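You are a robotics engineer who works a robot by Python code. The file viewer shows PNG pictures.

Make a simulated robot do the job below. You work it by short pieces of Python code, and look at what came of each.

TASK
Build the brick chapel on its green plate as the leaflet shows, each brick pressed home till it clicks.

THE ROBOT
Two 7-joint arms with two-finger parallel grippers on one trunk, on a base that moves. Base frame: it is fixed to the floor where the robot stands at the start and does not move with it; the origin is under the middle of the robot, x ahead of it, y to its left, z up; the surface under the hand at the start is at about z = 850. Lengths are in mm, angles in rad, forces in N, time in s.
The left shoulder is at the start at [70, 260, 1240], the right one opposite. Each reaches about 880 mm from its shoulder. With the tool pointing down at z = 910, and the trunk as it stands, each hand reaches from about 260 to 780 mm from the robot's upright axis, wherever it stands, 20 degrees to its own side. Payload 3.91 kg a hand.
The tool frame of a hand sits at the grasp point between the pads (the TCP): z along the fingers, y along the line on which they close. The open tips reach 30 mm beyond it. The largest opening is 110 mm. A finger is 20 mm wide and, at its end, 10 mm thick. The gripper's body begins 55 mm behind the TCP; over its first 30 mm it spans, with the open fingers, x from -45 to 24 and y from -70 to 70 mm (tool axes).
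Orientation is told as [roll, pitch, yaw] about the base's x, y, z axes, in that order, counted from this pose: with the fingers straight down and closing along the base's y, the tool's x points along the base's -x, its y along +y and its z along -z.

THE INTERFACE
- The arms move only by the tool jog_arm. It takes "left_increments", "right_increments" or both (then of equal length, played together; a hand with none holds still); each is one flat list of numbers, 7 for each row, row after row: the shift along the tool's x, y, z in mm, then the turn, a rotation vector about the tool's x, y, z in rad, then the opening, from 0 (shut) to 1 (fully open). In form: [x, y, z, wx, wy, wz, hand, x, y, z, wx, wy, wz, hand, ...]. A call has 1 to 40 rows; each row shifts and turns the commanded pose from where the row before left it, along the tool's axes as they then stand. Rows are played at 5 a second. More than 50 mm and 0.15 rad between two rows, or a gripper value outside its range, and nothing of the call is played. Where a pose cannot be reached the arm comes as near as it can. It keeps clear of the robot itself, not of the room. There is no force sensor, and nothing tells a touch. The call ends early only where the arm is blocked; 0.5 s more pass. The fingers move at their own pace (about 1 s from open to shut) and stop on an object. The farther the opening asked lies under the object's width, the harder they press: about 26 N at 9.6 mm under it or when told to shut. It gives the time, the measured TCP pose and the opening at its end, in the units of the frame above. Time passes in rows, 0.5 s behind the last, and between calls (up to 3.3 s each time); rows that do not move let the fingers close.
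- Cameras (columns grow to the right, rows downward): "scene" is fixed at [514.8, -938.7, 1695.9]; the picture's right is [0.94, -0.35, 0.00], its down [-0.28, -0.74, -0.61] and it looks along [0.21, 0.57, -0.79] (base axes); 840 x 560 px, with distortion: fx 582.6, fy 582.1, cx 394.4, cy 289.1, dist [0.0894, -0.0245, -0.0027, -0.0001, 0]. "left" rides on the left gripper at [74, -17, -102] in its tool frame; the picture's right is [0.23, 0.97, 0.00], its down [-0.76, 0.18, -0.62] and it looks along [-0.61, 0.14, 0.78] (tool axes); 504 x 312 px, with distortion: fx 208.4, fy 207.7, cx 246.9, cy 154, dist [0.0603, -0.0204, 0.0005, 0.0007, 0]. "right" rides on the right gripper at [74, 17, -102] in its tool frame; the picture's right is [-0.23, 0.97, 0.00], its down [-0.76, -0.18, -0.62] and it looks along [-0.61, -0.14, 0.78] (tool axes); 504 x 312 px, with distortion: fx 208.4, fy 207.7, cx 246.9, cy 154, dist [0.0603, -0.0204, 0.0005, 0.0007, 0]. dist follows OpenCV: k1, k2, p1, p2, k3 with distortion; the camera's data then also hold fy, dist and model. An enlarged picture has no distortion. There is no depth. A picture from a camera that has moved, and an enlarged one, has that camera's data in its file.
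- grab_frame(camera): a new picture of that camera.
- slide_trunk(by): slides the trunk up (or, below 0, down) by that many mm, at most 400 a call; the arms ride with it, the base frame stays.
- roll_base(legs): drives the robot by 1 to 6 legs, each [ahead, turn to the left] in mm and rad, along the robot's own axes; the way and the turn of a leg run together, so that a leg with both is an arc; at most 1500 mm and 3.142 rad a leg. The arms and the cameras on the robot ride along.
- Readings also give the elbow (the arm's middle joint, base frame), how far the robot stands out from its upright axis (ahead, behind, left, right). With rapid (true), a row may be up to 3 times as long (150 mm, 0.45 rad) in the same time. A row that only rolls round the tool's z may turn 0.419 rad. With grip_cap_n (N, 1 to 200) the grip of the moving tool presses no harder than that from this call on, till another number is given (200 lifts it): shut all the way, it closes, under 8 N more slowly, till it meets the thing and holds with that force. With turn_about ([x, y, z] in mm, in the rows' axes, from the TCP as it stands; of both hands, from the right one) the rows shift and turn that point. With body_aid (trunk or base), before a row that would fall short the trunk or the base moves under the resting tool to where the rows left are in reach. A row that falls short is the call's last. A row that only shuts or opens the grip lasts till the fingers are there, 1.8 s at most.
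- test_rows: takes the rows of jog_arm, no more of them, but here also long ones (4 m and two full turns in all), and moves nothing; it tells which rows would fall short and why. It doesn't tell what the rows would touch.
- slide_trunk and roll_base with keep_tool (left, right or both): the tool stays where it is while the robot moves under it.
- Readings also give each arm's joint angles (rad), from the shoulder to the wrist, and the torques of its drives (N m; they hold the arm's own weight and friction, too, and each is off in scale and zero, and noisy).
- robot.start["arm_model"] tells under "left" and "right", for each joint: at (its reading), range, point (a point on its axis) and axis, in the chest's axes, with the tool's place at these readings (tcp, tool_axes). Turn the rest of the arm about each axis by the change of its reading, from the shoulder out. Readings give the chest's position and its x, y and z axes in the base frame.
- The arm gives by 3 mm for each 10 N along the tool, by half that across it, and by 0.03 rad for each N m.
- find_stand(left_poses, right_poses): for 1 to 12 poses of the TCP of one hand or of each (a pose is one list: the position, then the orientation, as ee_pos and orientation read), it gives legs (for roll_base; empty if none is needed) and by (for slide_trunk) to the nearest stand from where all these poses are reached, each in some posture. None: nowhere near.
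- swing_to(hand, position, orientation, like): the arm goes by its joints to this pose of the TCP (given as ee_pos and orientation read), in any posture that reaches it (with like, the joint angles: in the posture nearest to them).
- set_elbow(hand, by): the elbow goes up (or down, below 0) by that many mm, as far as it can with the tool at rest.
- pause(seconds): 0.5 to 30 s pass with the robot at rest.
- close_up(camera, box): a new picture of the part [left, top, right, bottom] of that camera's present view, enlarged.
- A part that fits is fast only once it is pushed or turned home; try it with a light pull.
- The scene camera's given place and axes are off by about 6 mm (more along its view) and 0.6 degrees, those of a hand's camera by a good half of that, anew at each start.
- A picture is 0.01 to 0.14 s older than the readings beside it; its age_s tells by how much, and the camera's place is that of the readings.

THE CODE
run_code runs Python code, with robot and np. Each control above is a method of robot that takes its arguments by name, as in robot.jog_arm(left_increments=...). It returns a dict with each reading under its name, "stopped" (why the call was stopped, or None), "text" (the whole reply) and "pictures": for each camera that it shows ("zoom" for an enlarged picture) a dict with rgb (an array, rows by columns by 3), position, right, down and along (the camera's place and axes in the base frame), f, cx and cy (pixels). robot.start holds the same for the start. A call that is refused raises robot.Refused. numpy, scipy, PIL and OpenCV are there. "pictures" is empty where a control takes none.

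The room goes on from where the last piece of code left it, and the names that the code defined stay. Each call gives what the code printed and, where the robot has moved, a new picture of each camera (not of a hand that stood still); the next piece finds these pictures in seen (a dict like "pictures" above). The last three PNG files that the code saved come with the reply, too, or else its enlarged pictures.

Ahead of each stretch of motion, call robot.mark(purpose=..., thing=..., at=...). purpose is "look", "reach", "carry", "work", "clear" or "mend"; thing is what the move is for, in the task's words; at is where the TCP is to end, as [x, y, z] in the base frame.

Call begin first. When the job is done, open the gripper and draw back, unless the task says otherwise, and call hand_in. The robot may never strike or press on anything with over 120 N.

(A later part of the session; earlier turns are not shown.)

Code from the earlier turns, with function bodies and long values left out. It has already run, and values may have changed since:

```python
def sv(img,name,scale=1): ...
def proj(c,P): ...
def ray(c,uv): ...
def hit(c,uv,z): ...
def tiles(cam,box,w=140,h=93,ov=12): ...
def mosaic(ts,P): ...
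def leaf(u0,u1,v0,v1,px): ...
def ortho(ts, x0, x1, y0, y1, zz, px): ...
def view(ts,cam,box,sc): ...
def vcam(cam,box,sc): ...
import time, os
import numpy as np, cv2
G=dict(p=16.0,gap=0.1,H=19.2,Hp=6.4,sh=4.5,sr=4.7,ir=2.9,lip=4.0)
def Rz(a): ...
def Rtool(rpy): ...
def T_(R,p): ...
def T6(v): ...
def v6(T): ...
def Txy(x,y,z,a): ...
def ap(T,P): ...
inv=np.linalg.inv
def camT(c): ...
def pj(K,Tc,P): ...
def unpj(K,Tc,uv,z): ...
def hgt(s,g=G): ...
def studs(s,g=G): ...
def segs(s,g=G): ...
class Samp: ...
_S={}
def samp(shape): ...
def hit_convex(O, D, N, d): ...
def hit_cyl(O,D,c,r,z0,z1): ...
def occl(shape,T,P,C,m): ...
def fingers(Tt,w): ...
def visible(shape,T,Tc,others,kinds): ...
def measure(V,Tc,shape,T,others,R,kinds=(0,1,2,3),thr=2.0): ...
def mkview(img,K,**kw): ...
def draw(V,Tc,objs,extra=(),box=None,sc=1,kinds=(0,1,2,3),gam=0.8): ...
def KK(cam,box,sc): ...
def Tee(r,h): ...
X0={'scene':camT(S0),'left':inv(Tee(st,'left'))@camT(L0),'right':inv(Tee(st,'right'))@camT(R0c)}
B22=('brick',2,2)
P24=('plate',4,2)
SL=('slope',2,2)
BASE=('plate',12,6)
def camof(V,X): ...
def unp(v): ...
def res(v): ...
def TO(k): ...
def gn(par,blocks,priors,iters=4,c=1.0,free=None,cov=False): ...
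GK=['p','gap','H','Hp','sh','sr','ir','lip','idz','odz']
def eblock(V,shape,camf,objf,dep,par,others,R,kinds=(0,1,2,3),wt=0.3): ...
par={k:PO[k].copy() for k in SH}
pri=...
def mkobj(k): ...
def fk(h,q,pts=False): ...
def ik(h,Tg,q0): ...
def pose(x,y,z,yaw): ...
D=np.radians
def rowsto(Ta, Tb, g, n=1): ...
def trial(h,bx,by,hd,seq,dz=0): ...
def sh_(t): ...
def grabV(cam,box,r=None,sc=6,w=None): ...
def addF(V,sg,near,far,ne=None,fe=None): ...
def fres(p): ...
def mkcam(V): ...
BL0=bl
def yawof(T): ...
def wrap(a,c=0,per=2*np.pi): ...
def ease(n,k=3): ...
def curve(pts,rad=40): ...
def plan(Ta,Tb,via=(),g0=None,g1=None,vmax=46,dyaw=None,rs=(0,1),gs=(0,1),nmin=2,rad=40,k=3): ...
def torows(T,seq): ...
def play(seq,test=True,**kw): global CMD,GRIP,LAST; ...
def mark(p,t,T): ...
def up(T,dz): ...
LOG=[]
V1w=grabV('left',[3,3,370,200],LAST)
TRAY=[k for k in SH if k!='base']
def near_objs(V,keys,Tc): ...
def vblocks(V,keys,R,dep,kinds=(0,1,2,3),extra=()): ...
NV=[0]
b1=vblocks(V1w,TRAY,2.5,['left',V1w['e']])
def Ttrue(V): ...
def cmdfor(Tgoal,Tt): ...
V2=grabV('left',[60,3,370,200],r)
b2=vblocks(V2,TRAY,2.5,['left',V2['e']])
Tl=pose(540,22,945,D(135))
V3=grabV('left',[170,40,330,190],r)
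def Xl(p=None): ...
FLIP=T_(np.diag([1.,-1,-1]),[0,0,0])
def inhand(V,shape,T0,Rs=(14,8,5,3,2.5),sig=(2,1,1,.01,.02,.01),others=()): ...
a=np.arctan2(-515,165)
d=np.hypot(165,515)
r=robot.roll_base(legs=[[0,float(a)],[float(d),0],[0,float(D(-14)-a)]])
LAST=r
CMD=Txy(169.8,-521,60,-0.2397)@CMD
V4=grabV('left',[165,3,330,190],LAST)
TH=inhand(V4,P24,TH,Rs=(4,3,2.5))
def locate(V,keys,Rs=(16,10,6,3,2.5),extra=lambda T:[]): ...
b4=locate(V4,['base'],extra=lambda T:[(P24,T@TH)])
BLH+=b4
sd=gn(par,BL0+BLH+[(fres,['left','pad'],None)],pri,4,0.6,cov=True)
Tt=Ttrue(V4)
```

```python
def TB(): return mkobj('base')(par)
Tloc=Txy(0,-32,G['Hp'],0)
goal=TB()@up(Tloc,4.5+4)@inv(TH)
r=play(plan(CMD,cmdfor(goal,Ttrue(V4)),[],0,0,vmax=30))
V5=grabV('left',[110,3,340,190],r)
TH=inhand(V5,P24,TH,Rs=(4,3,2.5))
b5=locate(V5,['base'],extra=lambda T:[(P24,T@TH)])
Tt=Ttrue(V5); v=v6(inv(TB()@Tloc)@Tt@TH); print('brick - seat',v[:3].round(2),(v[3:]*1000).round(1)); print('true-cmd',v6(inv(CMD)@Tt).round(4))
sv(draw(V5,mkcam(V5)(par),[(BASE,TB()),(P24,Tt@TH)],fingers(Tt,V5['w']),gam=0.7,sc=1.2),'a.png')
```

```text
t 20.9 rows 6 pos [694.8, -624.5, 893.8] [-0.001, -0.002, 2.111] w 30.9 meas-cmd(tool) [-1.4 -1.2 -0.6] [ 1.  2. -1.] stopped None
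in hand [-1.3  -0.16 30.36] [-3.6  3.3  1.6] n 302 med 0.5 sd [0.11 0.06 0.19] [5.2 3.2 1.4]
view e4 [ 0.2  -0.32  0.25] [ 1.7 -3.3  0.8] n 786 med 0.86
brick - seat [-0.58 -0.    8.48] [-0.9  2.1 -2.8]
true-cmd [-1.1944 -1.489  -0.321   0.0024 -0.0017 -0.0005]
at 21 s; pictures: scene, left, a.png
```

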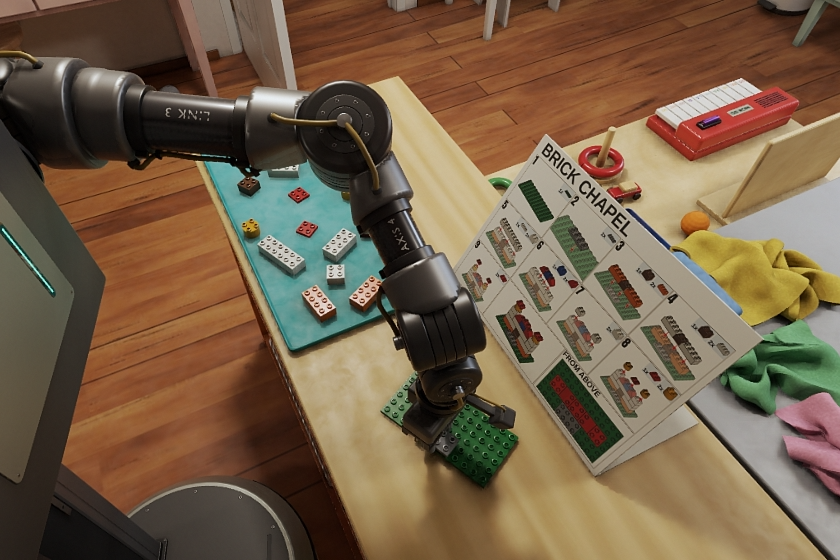

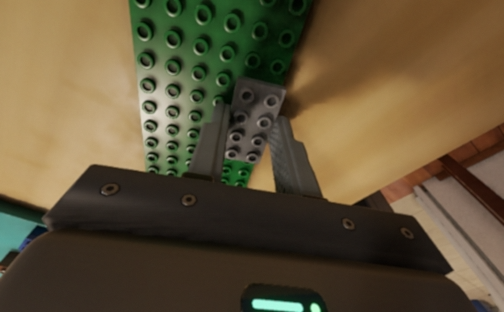

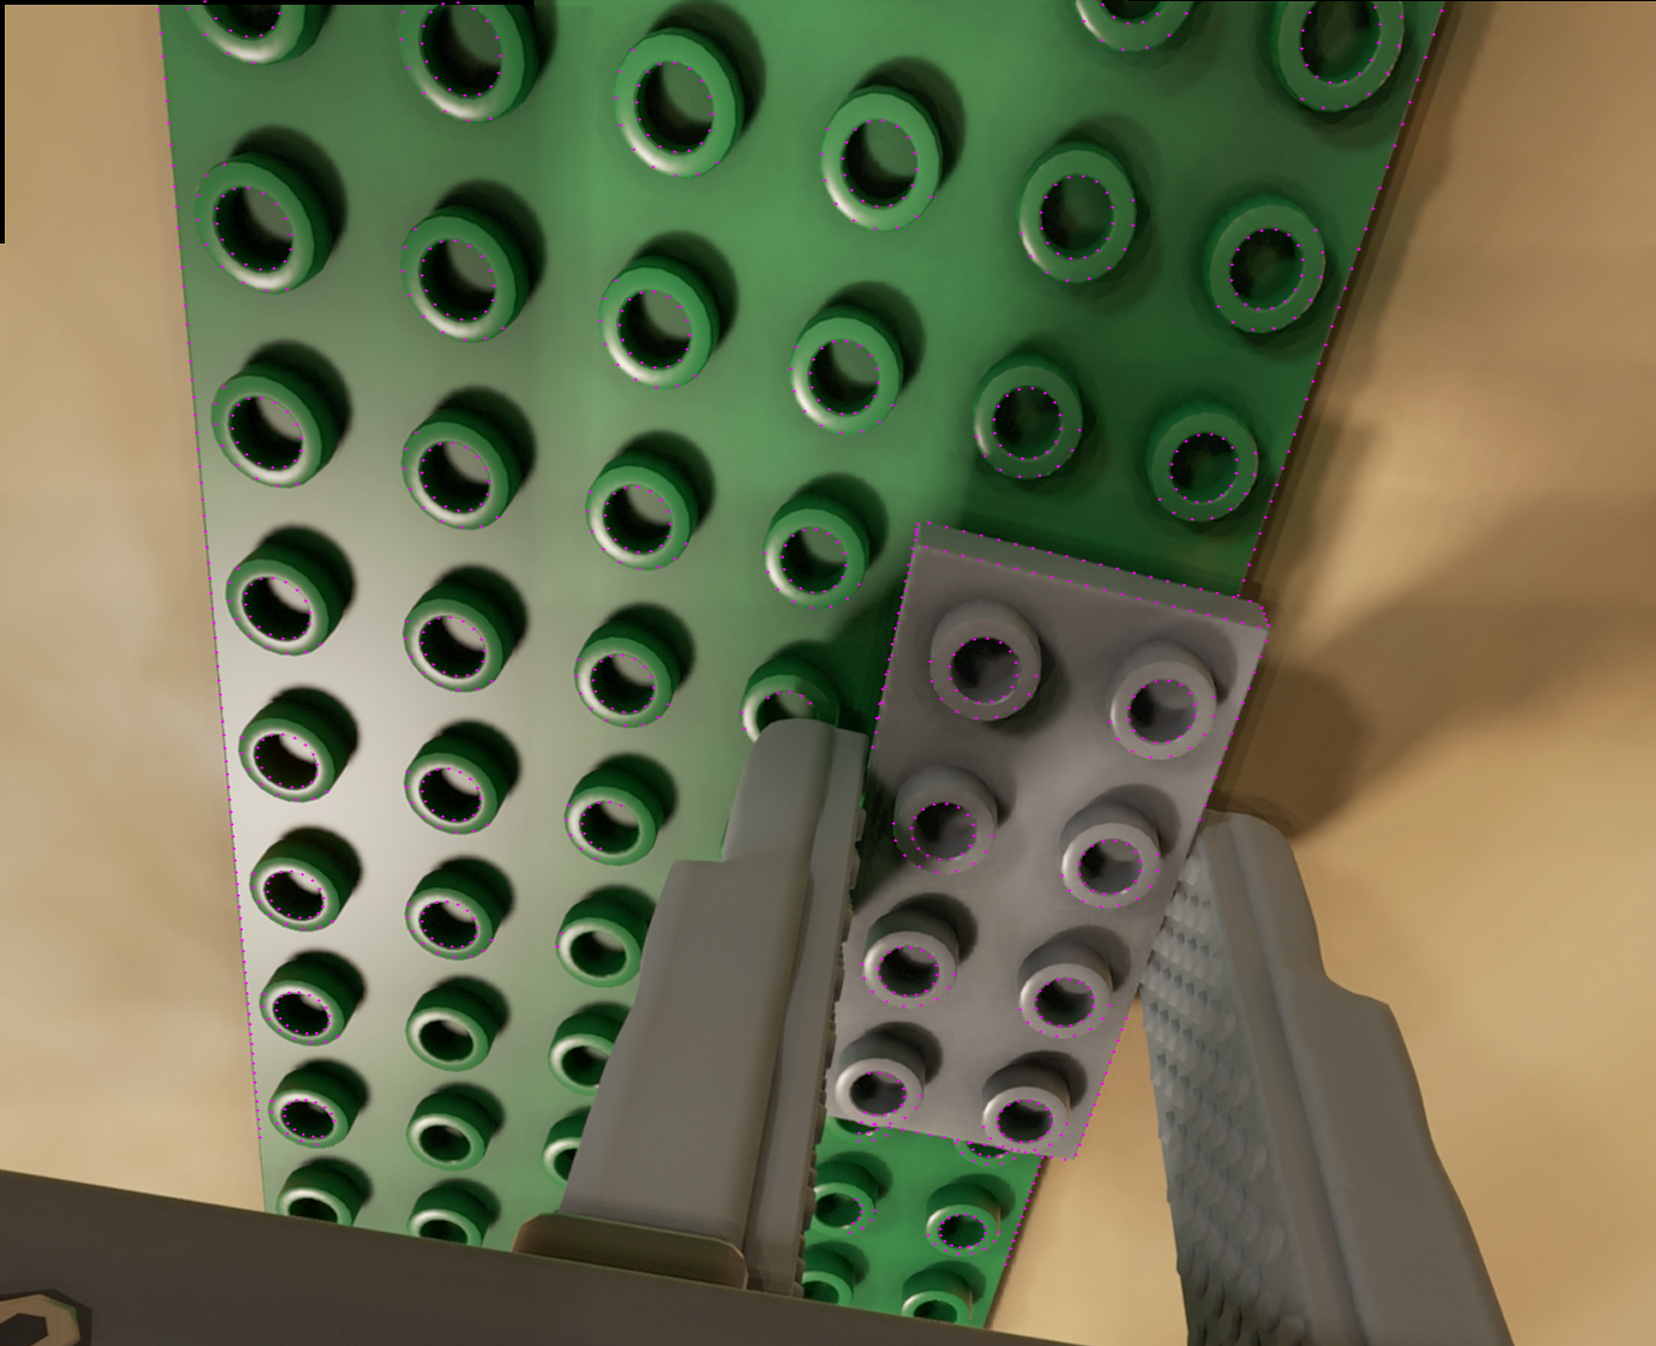

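```python
def refitG(items,Rs=(4,3,3,2.5),freeG=True):
    # items: (V, shape, T in camera frame, others in camera frame)
    p={'G':np.array([G[k] for k in GK])}
    for i in range(len(items)): p['o%d'%i]=np.zeros(6)
    for R in Rs:
        bl=[]
        for i,(V,sh,T,oth) in enumerate(items):
            bl.append(eblock(V,sh,lambda p:np.eye(4),(lambda p,T=T,i=i:T@T6(p['o%d'%i])),['o%d'%i,'G'],p,oth,R))
        sd=gn(p,bl,{'G':(p['G'].copy(),[1e-4,1,1,1,1,1,1,1e-4,1e-4,1])},3,R/3,cov=True)
        G.update(dict(zip(GK,p['G']))); _S.clear()
        print({k:round(float(G[k]),3) for k in GK})
    print(sd['G'].round(3))
    for b in bl:
        r=b[0](p); print([ (int((b[0].kind==k).sum()),round(float(np.median(abs(r[b[0].kind==k]))),2)) for k in range(4) if (b[0].kind==k).any()])
    par['G']=p['G']; return p,bl
Xi=inv(Xl())
def incam(V,k): return inv(mkcam(V)(par))@mkobj(k)(par)
fg=lambda V:fingers(Xi,V['w'])
items=[(V5,BASE,incam(V5,'base'),fg(V5)+[(P24,Xi@TH)]),(V4,BASE,incam(V4,'base'),fg(V4)+[(P24,Xi@TH)]),(V5,P24,Xi@TH,fg(V5)),(V4,P24,Xi@TH,fg(V4)),(V3,P24,Xi@TH,fg(V3)),
 (V2,P24,incam(V2,'grey'),fg(V2)),(V2,B22,incam(V2,'w22a'),fg(V2)),(V1w,B22,incam(V1w,'w22a'),fg(V1w)),(V1w,SL,incam(V1w,'slA'),fg(V1w))]
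pp,bl=refitG(items)
im=(255*(V5['img']/255.)**0.7).astype(np.uint8).copy()
for b in (bl[0],bl[2]):
    r=b[0](pp)
    for u,x in zip(b[0].uv,r): cv2.circle(im,(int(u[0]),int(u[1])),2,(255,0,0) if x>0.7 else (0,0,255) if x<-0.7 else (255,255,0),-1)
sv(im,'a.png',1.2)
TH=inhand(V5,P24,TH,Rs=(3,2.5))
b5=locate(V5,['base'],extra=lambda T:[(P24,T@TH)])
Tloc=Txy(0,-32,G['Hp'],0)
Tt=Ttrue(V5); v=v6(inv(TB()@Tloc)@Tt@TH); print('brick - seat',v[:3].round(2),(v[3:]*1000).round(1))
```

```text
{'p': 16.0, 'gap': 0.256, 'H': 19.011, 'Hp': 5.939, 'sh': 4.508, 'sr': 4.586, 'ir': 2.954, 'lip': 6.0, 'idz': 0.317, 'odz': 0.452}
{'p': 16.0, 'gap': 0.26, 'H': 19.079, 'Hp': 5.914, 'sh': 4.505, 'sr': 4.579, 'ir': 2.953, 'lip': 6.0, 'idz': 0.317, 'odz': 0.366}
{'p': 16.0, 'gap': 0.259, 'H': 19.112, 'Hp': 5.914, 'sh': 4.507, 'sr': 4.58, 'ir': 2.953, 'lip': 6.0, 'idz': 0.317, 'odz': 0.363}
{'p': 16.0, 'gap': 0.26, 'H': 19.111, 'Hp': 5.921, 'sh': 4.501, 'sr': 4.575, 'ir': 2.952, 'lip': 6.0, 'idz': 0.317, 'odz': 0.345}
[0.    0.025 0.173 0.156 0.052 0.03  0.012 0.    0.    0.086]
[(125, 0.37), (440, 0.78), (245, 0.56)]
[(160, 0.27), (635, 0.23), (346, 0.64)]
[(82, 0.18), (33, 0.38), (123, 0.49), (65, 0.46)]
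[(82, 0.21), (33, 0.6), (123, 0.46), (65, 0.34)]
[(82, 0.38), (32, 0.66), (123, 0.42), (65, 0.41)]
[(133, 0.32), (62, 0.5), (128, 0.46), (68, 0.45)]
[(93, 0.16), (40, 0.09), (64, 0.36), (25, 0.41)]
[(106, 0.12), (40, 0.14), (64, 0.19), (27, 0.15)]
[(69, 0.18), (30, 0.22), (24, 0.31), (10, 0.21)]
in hand [-1.35 -0.13 30.39] [-3.   1.7  1.6] n 303 med 0.4 sd [0.12 0.06 0.19] [5.1 3.1 1.4]
view e5 [ 0.18 -0.31  0.44] [ 1.8 -2.8  1. ] n 811 med 0.62
brick - seat [-0.64 -0.04  8.38] [-0.2  3.2 -3. ]
at 21 s; pictures: a.png
```

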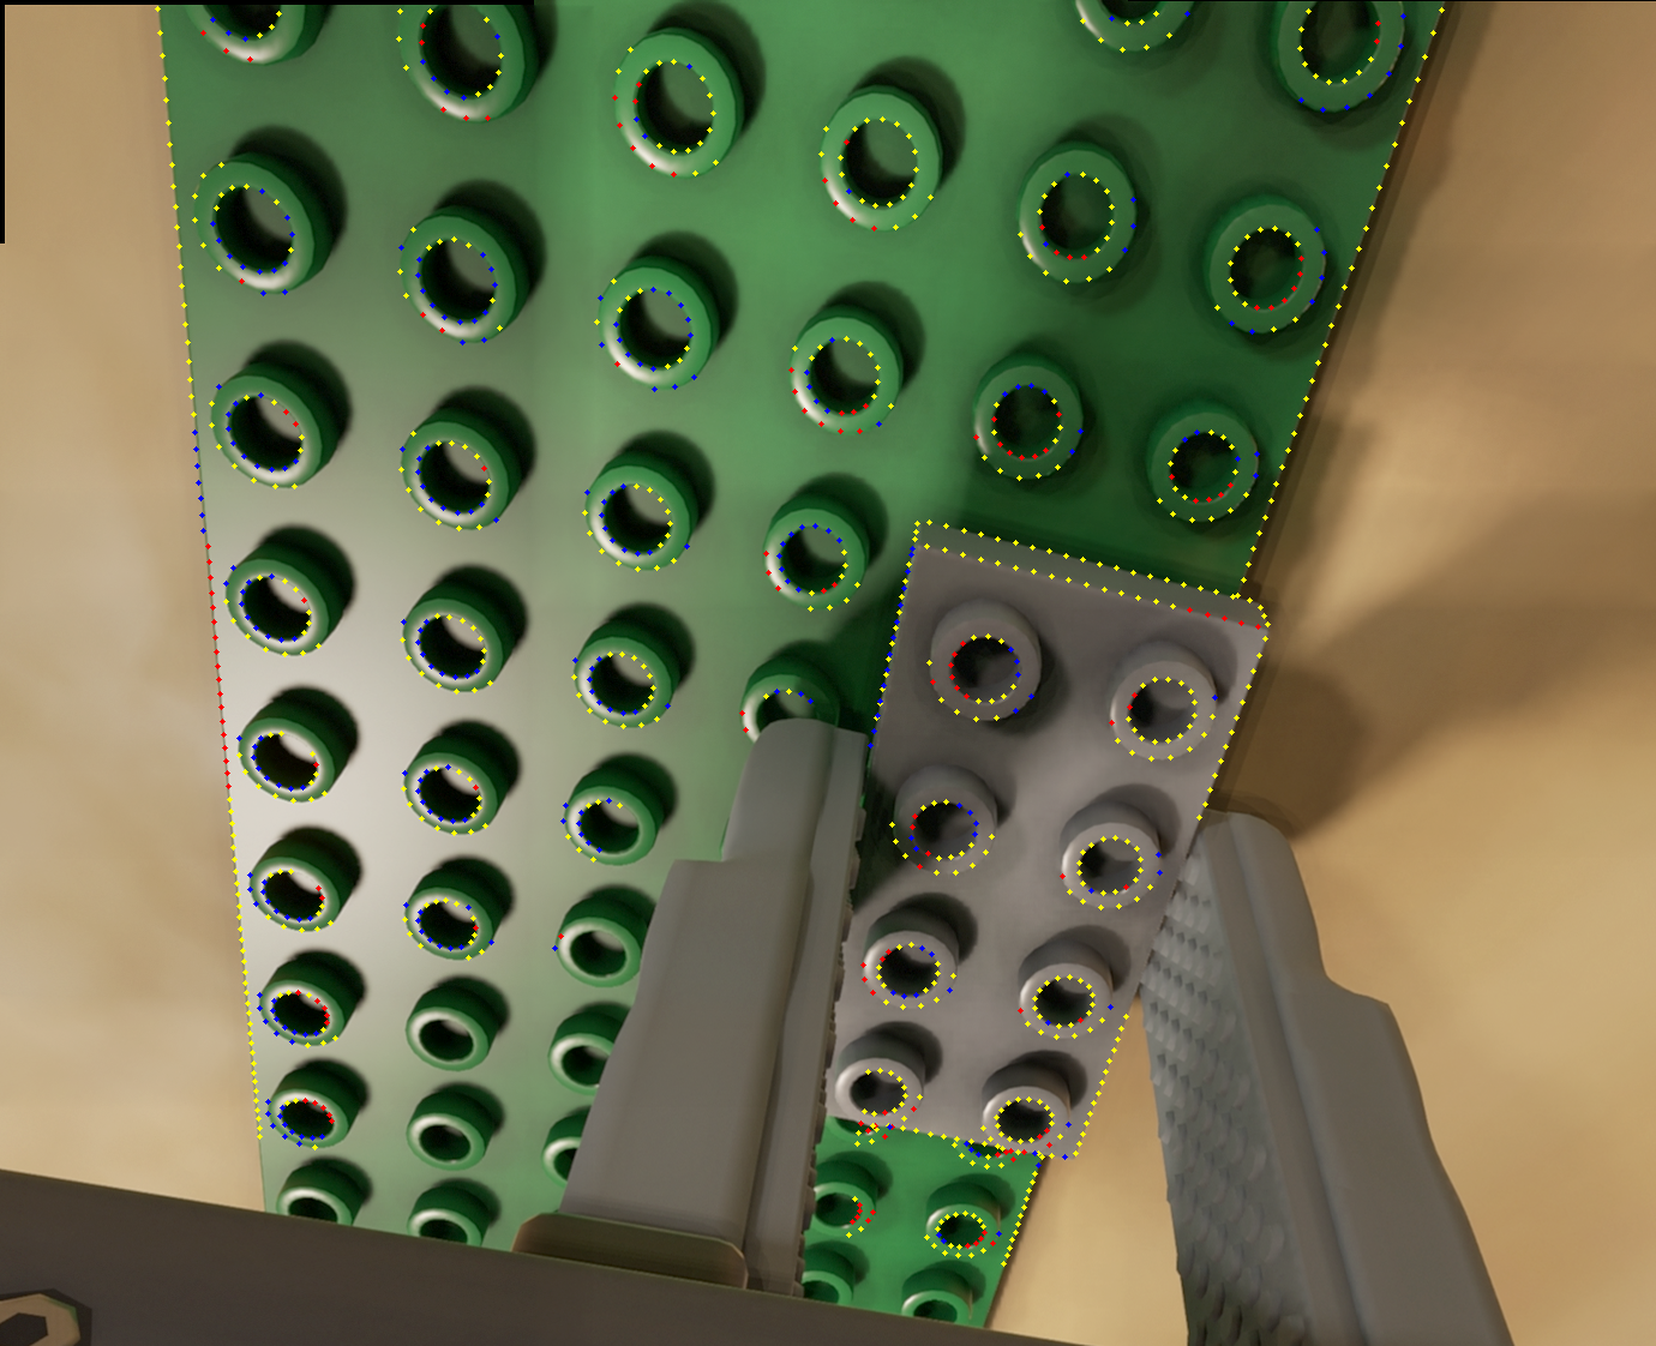

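```python
goal=TB()@up(Tloc,4.15)@inv(TH)
r=play(plan(CMD,cmdfor(goal,Ttrue(V5)),[],0,0,vmax=3,k=1))
def look(shape,keys,r,box=[110,3,340,190],Rs=(8,4,3,2.5),show=True):
    global TH,VL
    V=VL=grabV('left',box,r)
    TH=inhand(V,shape,TH,Rs=Rs)
    locate(V,keys,extra=lambda T:[(shape,T@TH)])
    Tt=Ttrue(V); v=v6(inv(TB()@Tloc)@Tt@TH); print('brick - seat',v[:3].round(2),(v[3:]*1000).round(1)); print('true-cmd',v6(inv(CMD)@Tt).round(4))
    if show: sv(draw(V,mkcam(V)(par),[(BASE,TB()),(shape,Tt@TH)],fingers(Tt,V['w']),gam=0.7,sc=1),'a.png')
    return V
V6=look(P24,['base'],r)
print(r['left_joint torques'],LOG[-2][2]['left_joint torques'])
sv(robot.close_up(camera='scene',box=[405,420,475,467])['pictures']['zoom']['rgb'],'b.png')
```

```text
t 21.6 rows 2 pos [695.6, -626.8, 891.0] [-0.001, -0.002, 2.112] w 30.9 meas-cmd(tool) [ 0.4 -0.6 -2. ] [ 0. -2.  1.] stopped None
in hand [-1.35 -0.14 30.36] [-2.9  2.   1.8] n 303 med 0.4 sd [0.12 0.06 0.19] [5.1 3.1 1.4]
view e6 [-0.04 -0.53 -2.28] [-1.3 -0.7  3. ] n 561 med 1.02
brick - seat [ 1.6  -0.4   8.33] [-3.2  0.7 -4.2]
true-cmd [ 0.4089 -1.1591 -4.2814 -0.0008 -0.0022  0.0036]
[21.73, 0.08, 5.09, -2.73, 0.23, 0.07, 0.01] [22.31, 0.8, 6.06, -2.36, 0.11, -0.06, 0.06]
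at 22 s; pictures: scene, left, a.png, b.png
```

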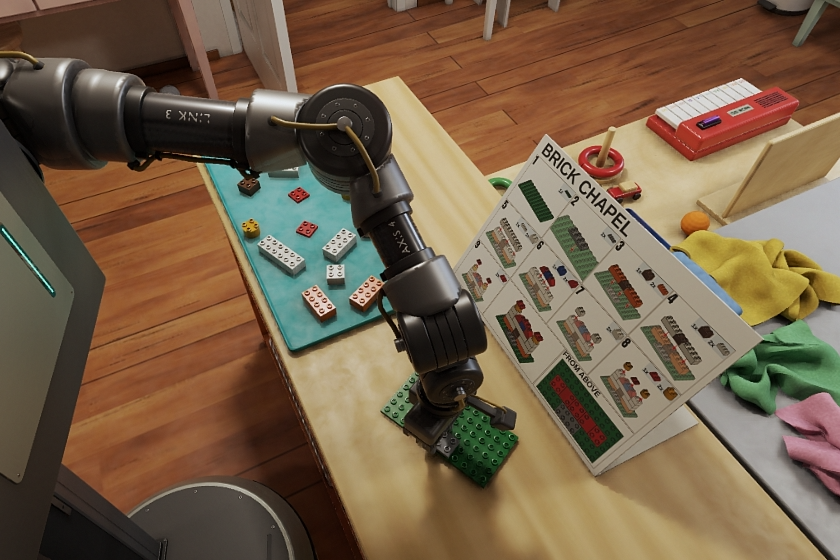

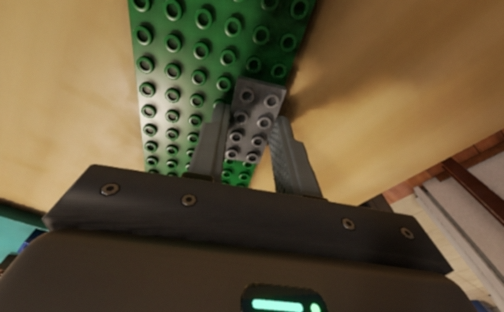

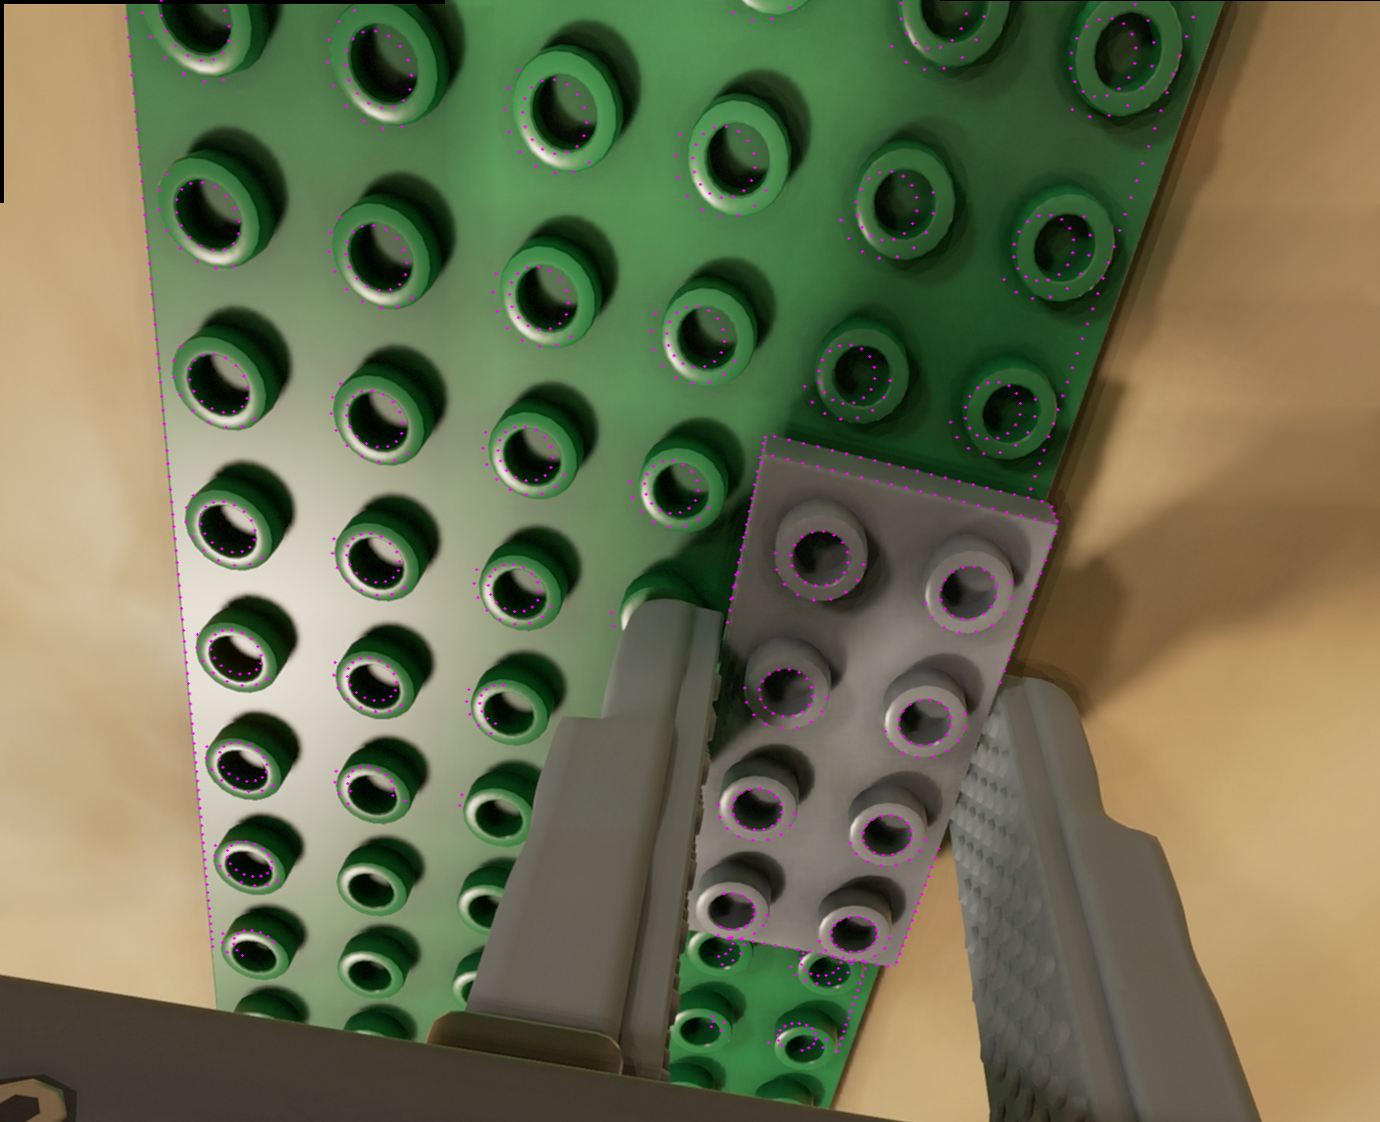

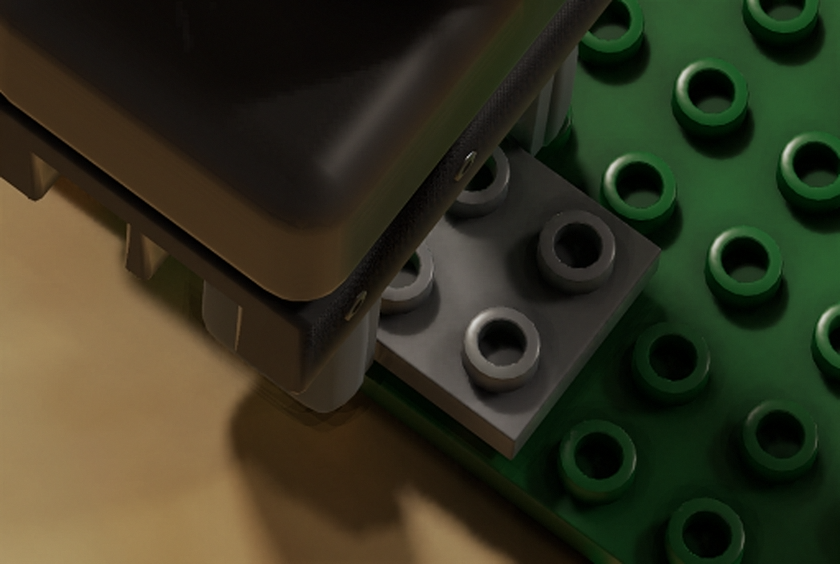

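```python
def score(bl,p):
    if not bl: return 0
    return sum((b[2]/0.3*np.exp(-0.5*(b[0](p)/0.8)**2)).sum() for b in bl)
OFF=inv(LOG[-2][0])@Ttrue(V5)
rng=np.random.default_rng(0)
def locate(V,keys,extra=lambda T:[],nstart=6,quiet=False):
    global OFF
    NV[0]+=1; e=V['e']='e%d'%NV[0]; pri[e]=(0,[0.8]*3+[0.002]*3)
    e0=v6(inv(V['Tt'])@CMD@OFF); starts=[e0,np.zeros(6)]+[e0/2+np.r_[rng.normal(0,1.2,3),0,0,0] for i in range(nstart-2)]
    res=[]
    for s0 in starts:
        par[e]=s0.copy()
        for R in (14,9,6,4,2.5):
            bl=vblocks(V,keys,R,['left',e],(0,1,2,3),extra(Ttrue(V)))
            gn(par,bl,{e:(0,[3]*3+[0.006]*3)},3,R/3,free=[e])
        res.append((score(bl,par),par[e].copy()))
    res.sort(key=lambda a:-a[0]); par[e]=res[0][1]
    for R in (3,2.5):
        bl=vblocks(V,keys,R,['left',e],(0,1,2,3),extra(Ttrue(V))); sd=gn(par,bl,{e:(0,[3]*3+[0.006]*3)},3,0.8,free=[e],cov=True)
    r=np.concatenate([b[0](par) for b in bl]); OFF=inv(CMD)@Ttrue(V)
    print('view',e,par[e][:3].round(2),(par[e][3:]*1000).round(1),'n',len(r),'med',np.median(abs(r)).round(2),'scores',[int(a[0]) for a in res])
    return bl
t0=time.time()
locate(V6,['base'],extra=lambda T:[(P24,T@TH)]); print(time.time()-t0)
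Tt=Ttrue(V6); v=v6(inv(TB()@Tloc)@Tt@TH); print('brick - seat',v[:3].round(2),(v[3:]*1000).round(1)); print('true-cmd',v6(inv(CMD)@Tt).round(4))
sv(draw(V6,mkcam(V6)(par),[(BASE,TB()),(P24,Tt@TH)],fingers(Tt,V6['w']),gam=0.7,sc=1),'a.png')
```

```text
view e7 [-0.96 -1.66  1.05] [ 2.3 -2.9  1.6] n 796 med 0.67 scores [234, 233, 233, 158, 130, 62]
1.0333333015441895
brick - seat [0.61 0.83 5.  ] [ 0.3  2.9 -2.8]
true-cmd [-0.5166 -2.2916 -0.9501  0.0027 -0.0045  0.0022]
at 22 s; pictures: a.png
```

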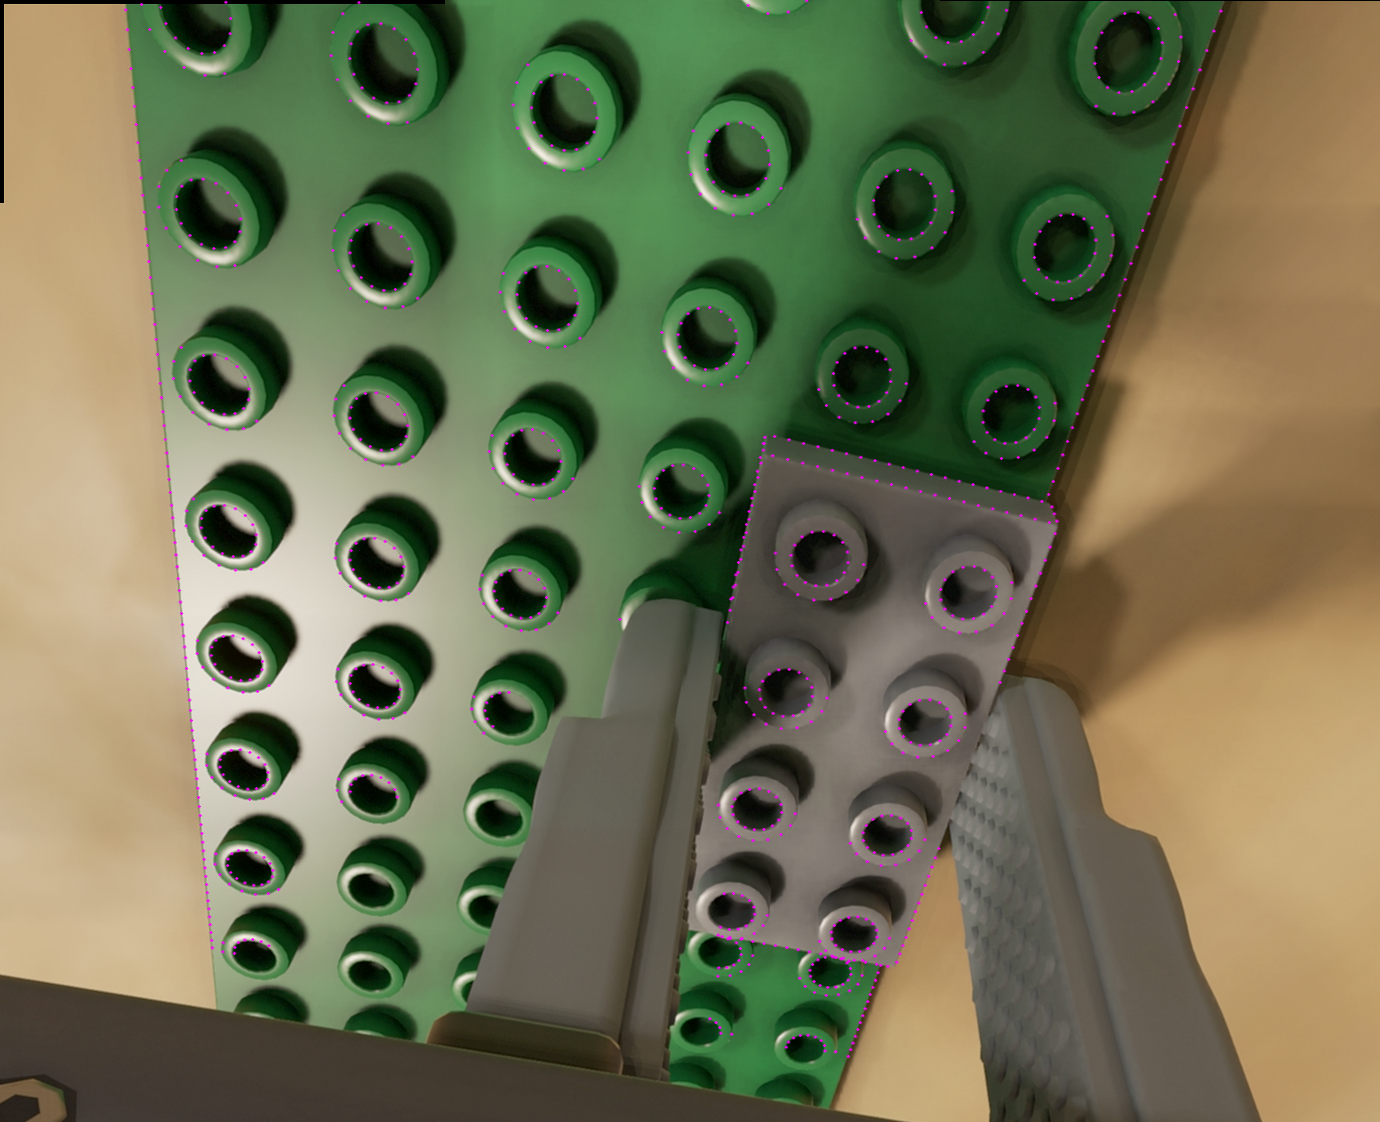

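```python
def shift(dx,dy,dz,dyaw=0):
    T=CMD.copy(); T[:3,3]+=TB()[:3,:3]@[dx,dy,dz]; T[:3,:3]=Rz(dyaw)@T[:3,:3]; return T
r=play([(shift(-0.6,-0.83,-0.3),0)])
V7=look(P24,['base'],r); print(r['left_joint torques'],r['left_joint angles'])
```

```text
t 22.1 rows 1 pos [694.8, -625.4, 890.3] [-0.001, -0.002, 2.111] w 30.9 meas-cmd(tool) [-0.6 -1.5 -1.6] [ 0. -2.  2.] stopped None
in hand [-1.35 -0.14 30.36] [-2.8  1.8  1.8] n 303 med 0.42 sd [0.12 0.06 0.19] [5.1 3.2 1.5]
view e8 [ 0.07 -0.82  0.49] [ 2.3 -2.7  1.3] n 787 med 0.63 scores [233, 233, 233, 147, 135, 131]
brick - seat [0.02 0.04 4.86] [ 0.5  3.  -3.4]
true-cmd [-0.499  -2.3178 -1.1085  0.0028 -0.0043  0.0029]
[21.66, 0.73, 5.6, -1.99, 0.01, -0.08, 0.04] [1.552, -0.079, -2.15, 1.278, -1.011, 0.141, -0.96]
at 22 s; pictures: scene, a.png
```

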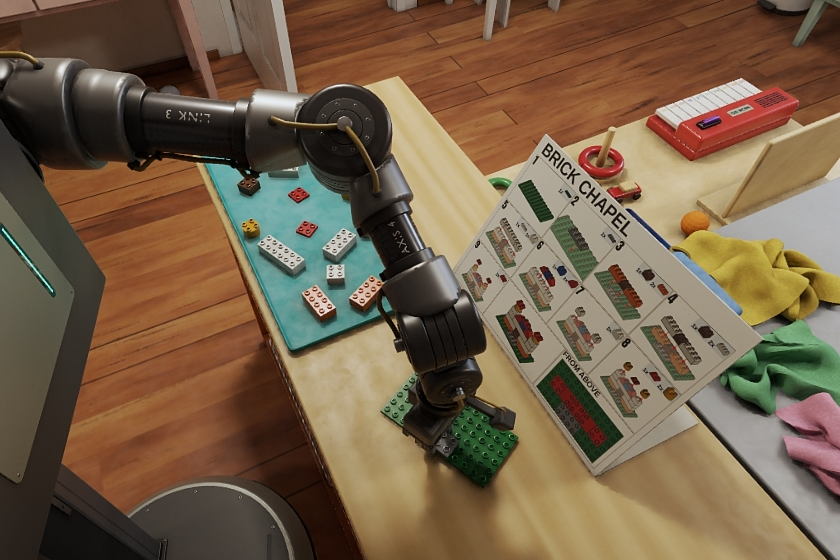

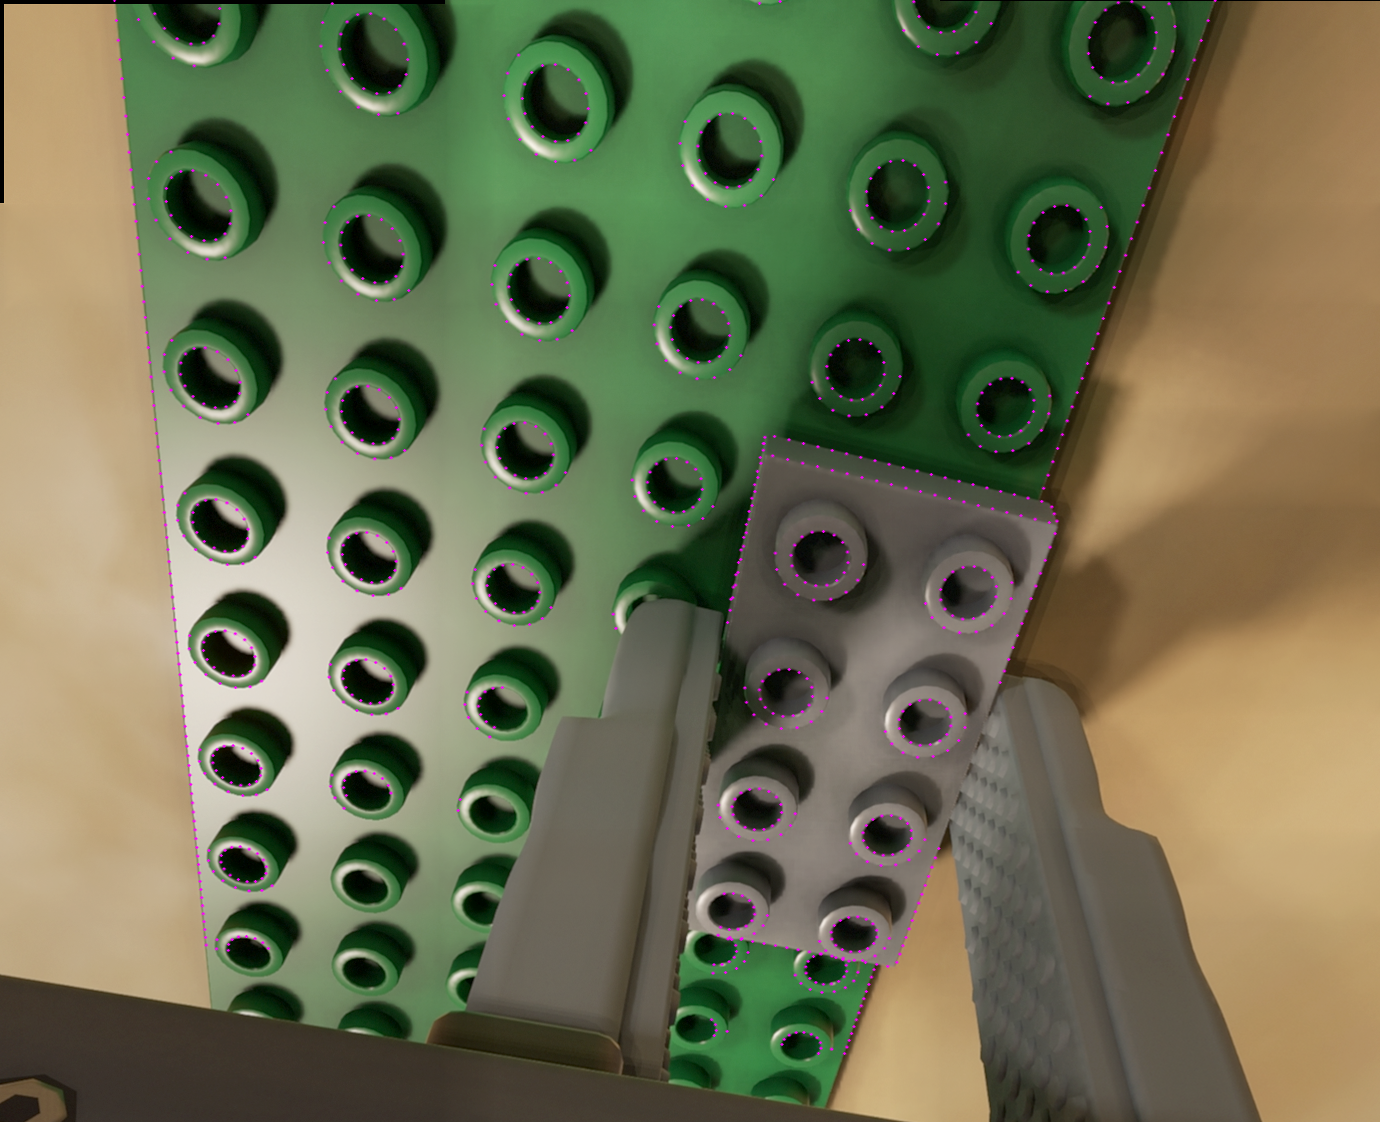

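```python
Tn=shift(0,0,-1.0)
r=play([(Tn,0),(Tn,0),(Tn,40)])
V8=look(P24,['base'],r,Rs=(16,12,8,4,3,2.5)); print(r['left_joint torques'],r['left_joint angles'])
sv(robot.close_up(camera='scene',box=[405,420,475,467])['pictures']['zoom']['rgb'],'b.png')
```

```text
t 23.0 rows 3 pos [693.9, -625.1, 890.9] [-0.004, 0.001, 2.119] w 40.0 meas-cmd(tool) [-1.3 -0.9 -3.2] [ 3.  1. -6.] stopped None
in hand [-1.54 -0.38 30.64] [-8.9  4.   6.9] n 390 med 0.34 sd [0.1  0.04 0.16] [4.3 2.8 1.2]
view e9 [ 1.06 -1.16  1.23] [ 3.1 -2.8 -0.4] n 771 med 0.62 scores [233, 233, 233, 153, 122, 106]
brick - seat [0.19 0.11 4.45] [-1.8 -2.2  1.1]
true-cmd [-0.2373 -2.0496 -1.9735  0.0066 -0.0014 -0.0068]
[20.72, 0.53, 5.22, -1.4, 0.03, 0.06, 0.05] [1.55, -0.075, -2.147, 1.283, -1.012, 0.133, -0.949]
at 23 s; pictures: scene, left, a.png, b.png
```

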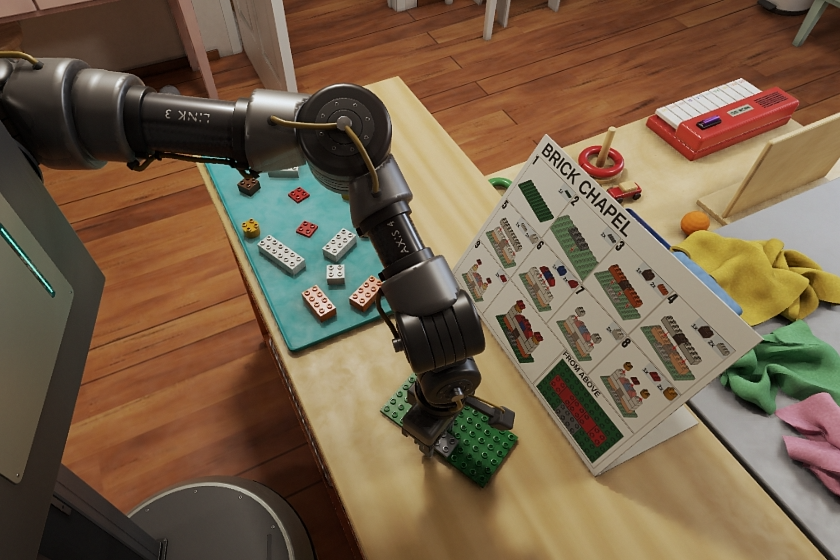

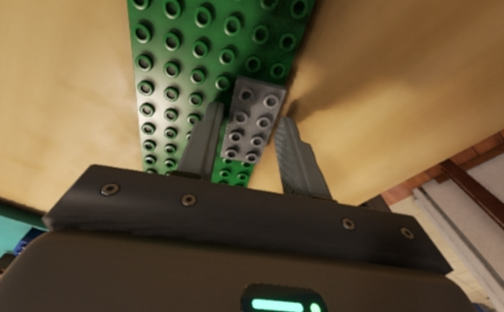

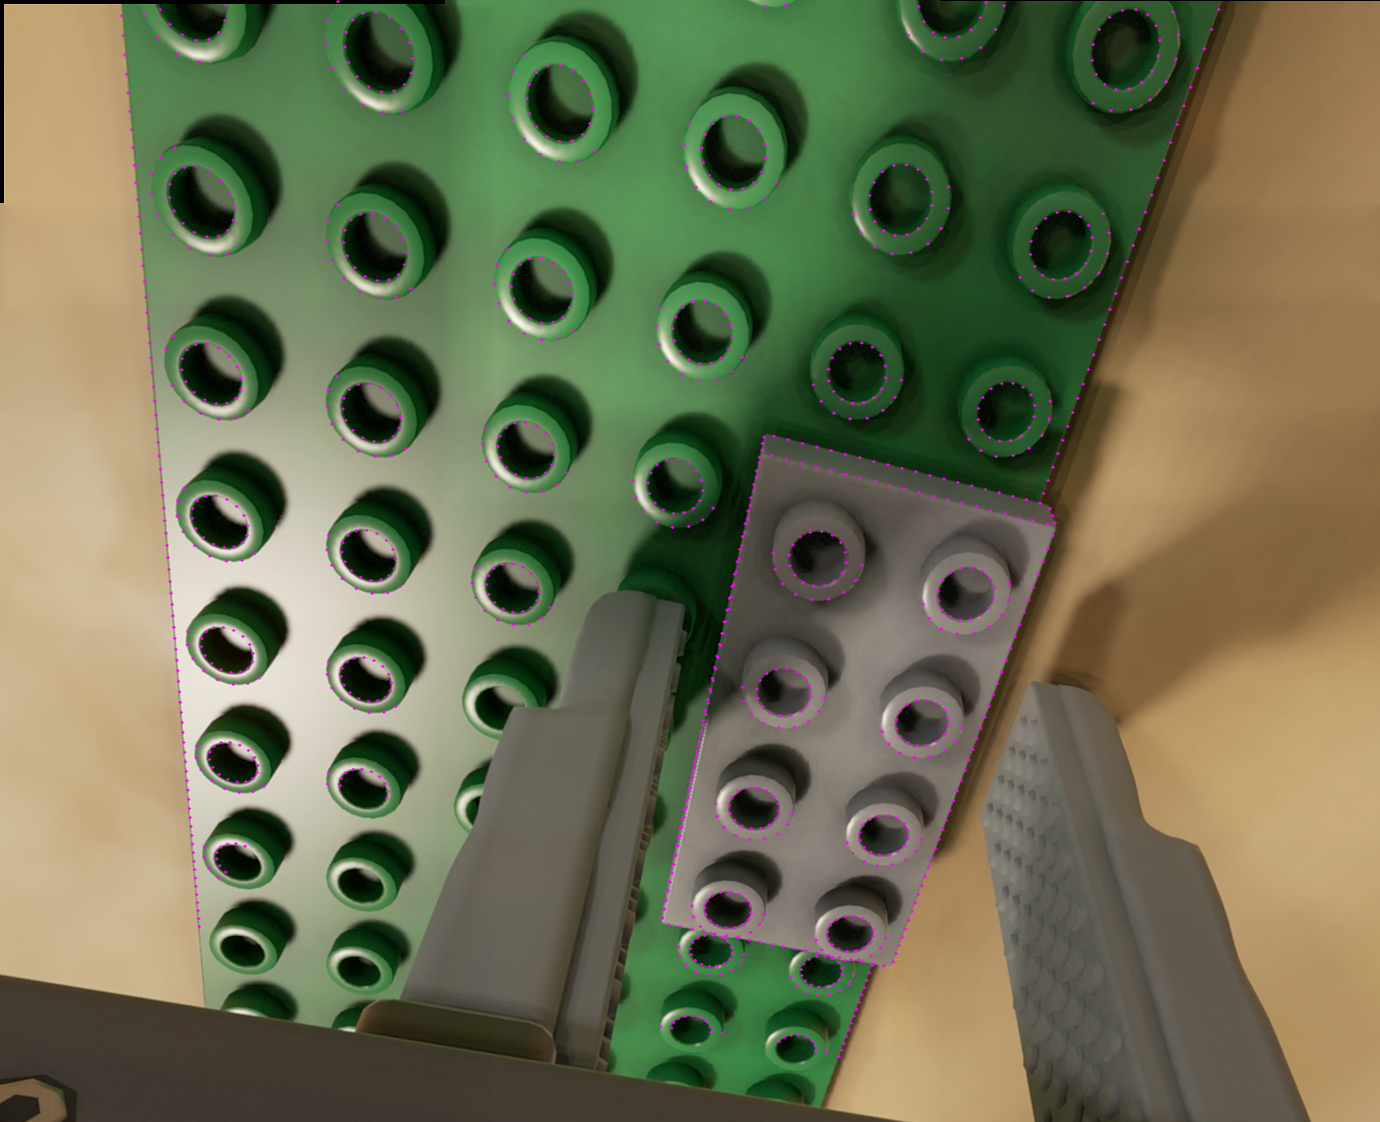

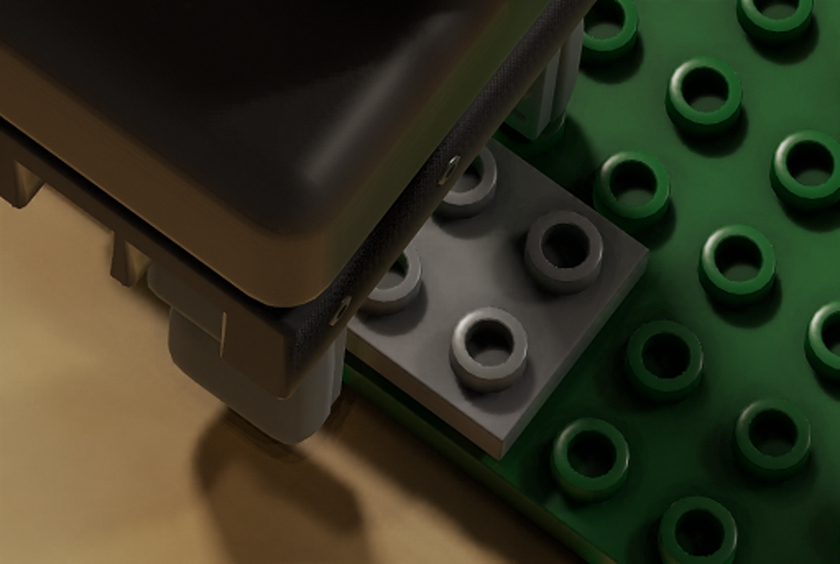

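```python
mark('work','grey 2x4 plate',up(CMD,5))
Tu=shift(-1.4,0.3,16)
seq=[(shift(0,0,6),40),(shift(-0.7,0.15,14),40),(Tu,6),(Tu,6),(Tu,6)]
seq+=[(up(Tu,-d),6) for d in (2,4,6.5,9)]
r=play(seq)
def seatfit(V,shape,Tloc,dz0=(0,2,4.5),others=(),free=(0.5,0.5,3,.02,.02,.01)):
    # pose of one piece against its seat, in a located view
    Tc=mkcam(V)(par); ex=(fingers(Ttrue(V),V['w']) if V['cam']!='scene' else [])+list(others); best=None; T0=TB()@Tloc
    for dz in dz0:
        p={'h':np.r_[0,0,dz,0,0,0.]}
        for R in (8,5,3,2.5):
            b=eblock(V,shape,lambda p:Tc,lambda p:T0@T6(p['h']),['h'],p,ex,R); sd=gn(p,[b],{'h':(0,free)},3,R/3,cov=True)
        sc=score([b],p)
        if best is None or sc>best[0]: best=(sc,p['h'].copy(),sd['h'])
    print('piece - seat',best[1][:3].round(2),(best[1][3:]*1000).round(1),'score',int(best[0]),'sd z',best[2][2].round(2)); return T0@T6(best[1])
V9=grabV('left',[110,3,340,190],r)
OFF=OFF@T6(np.r_[0,0,-3,0,0,0])
locate(V9,['base'],extra=lambda T:[(P24,TB()@up(Tloc,3))],nstart=10)
Tp=seatfit(V9,P24,Tloc); print('true-cmd',v6(OFF).round(4),r['left_joint torques'])
sv(draw(V9,mkcam(V9)(par),[(BASE,TB()),(P24,Tp)],fingers(Ttrue(V9),V9['w']),gam=0.7),'a.png')
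sv(robot.close_up(camera='scene',box=[405,420,475,467])['pictures']['zoom']['rgb'],'b.png')
```

```text
t 25.0 rows 9 pos [692.9, -622.9, 899.7] [-0.003, -0.001, 2.112] w 8.6 meas-cmd(tool) [-2.3 -0.9 -5. ] [ 2. -1.  1.] stopped None
view e10 [ 1.23 -0.56  0.48] [ 6.1  0.  -0.6] n 865 med 0.61 scores [255, 255, 252, 158, 154, 140, 127, 120, 97, 62]
piece - seat [ 0.07 -0.06  3.43] [ 0.9 -5.   2.2] score 79 sd z 0.33
true-cmd [-1.0589 -1.4149 -4.5162  0.0086 -0.0005 -0.    ] [17.82, -0.08, 4.16, -1.94, 0.5, -0.2, 0.0]
at 25 s; pictures: scene, left, a.png, b.png
```

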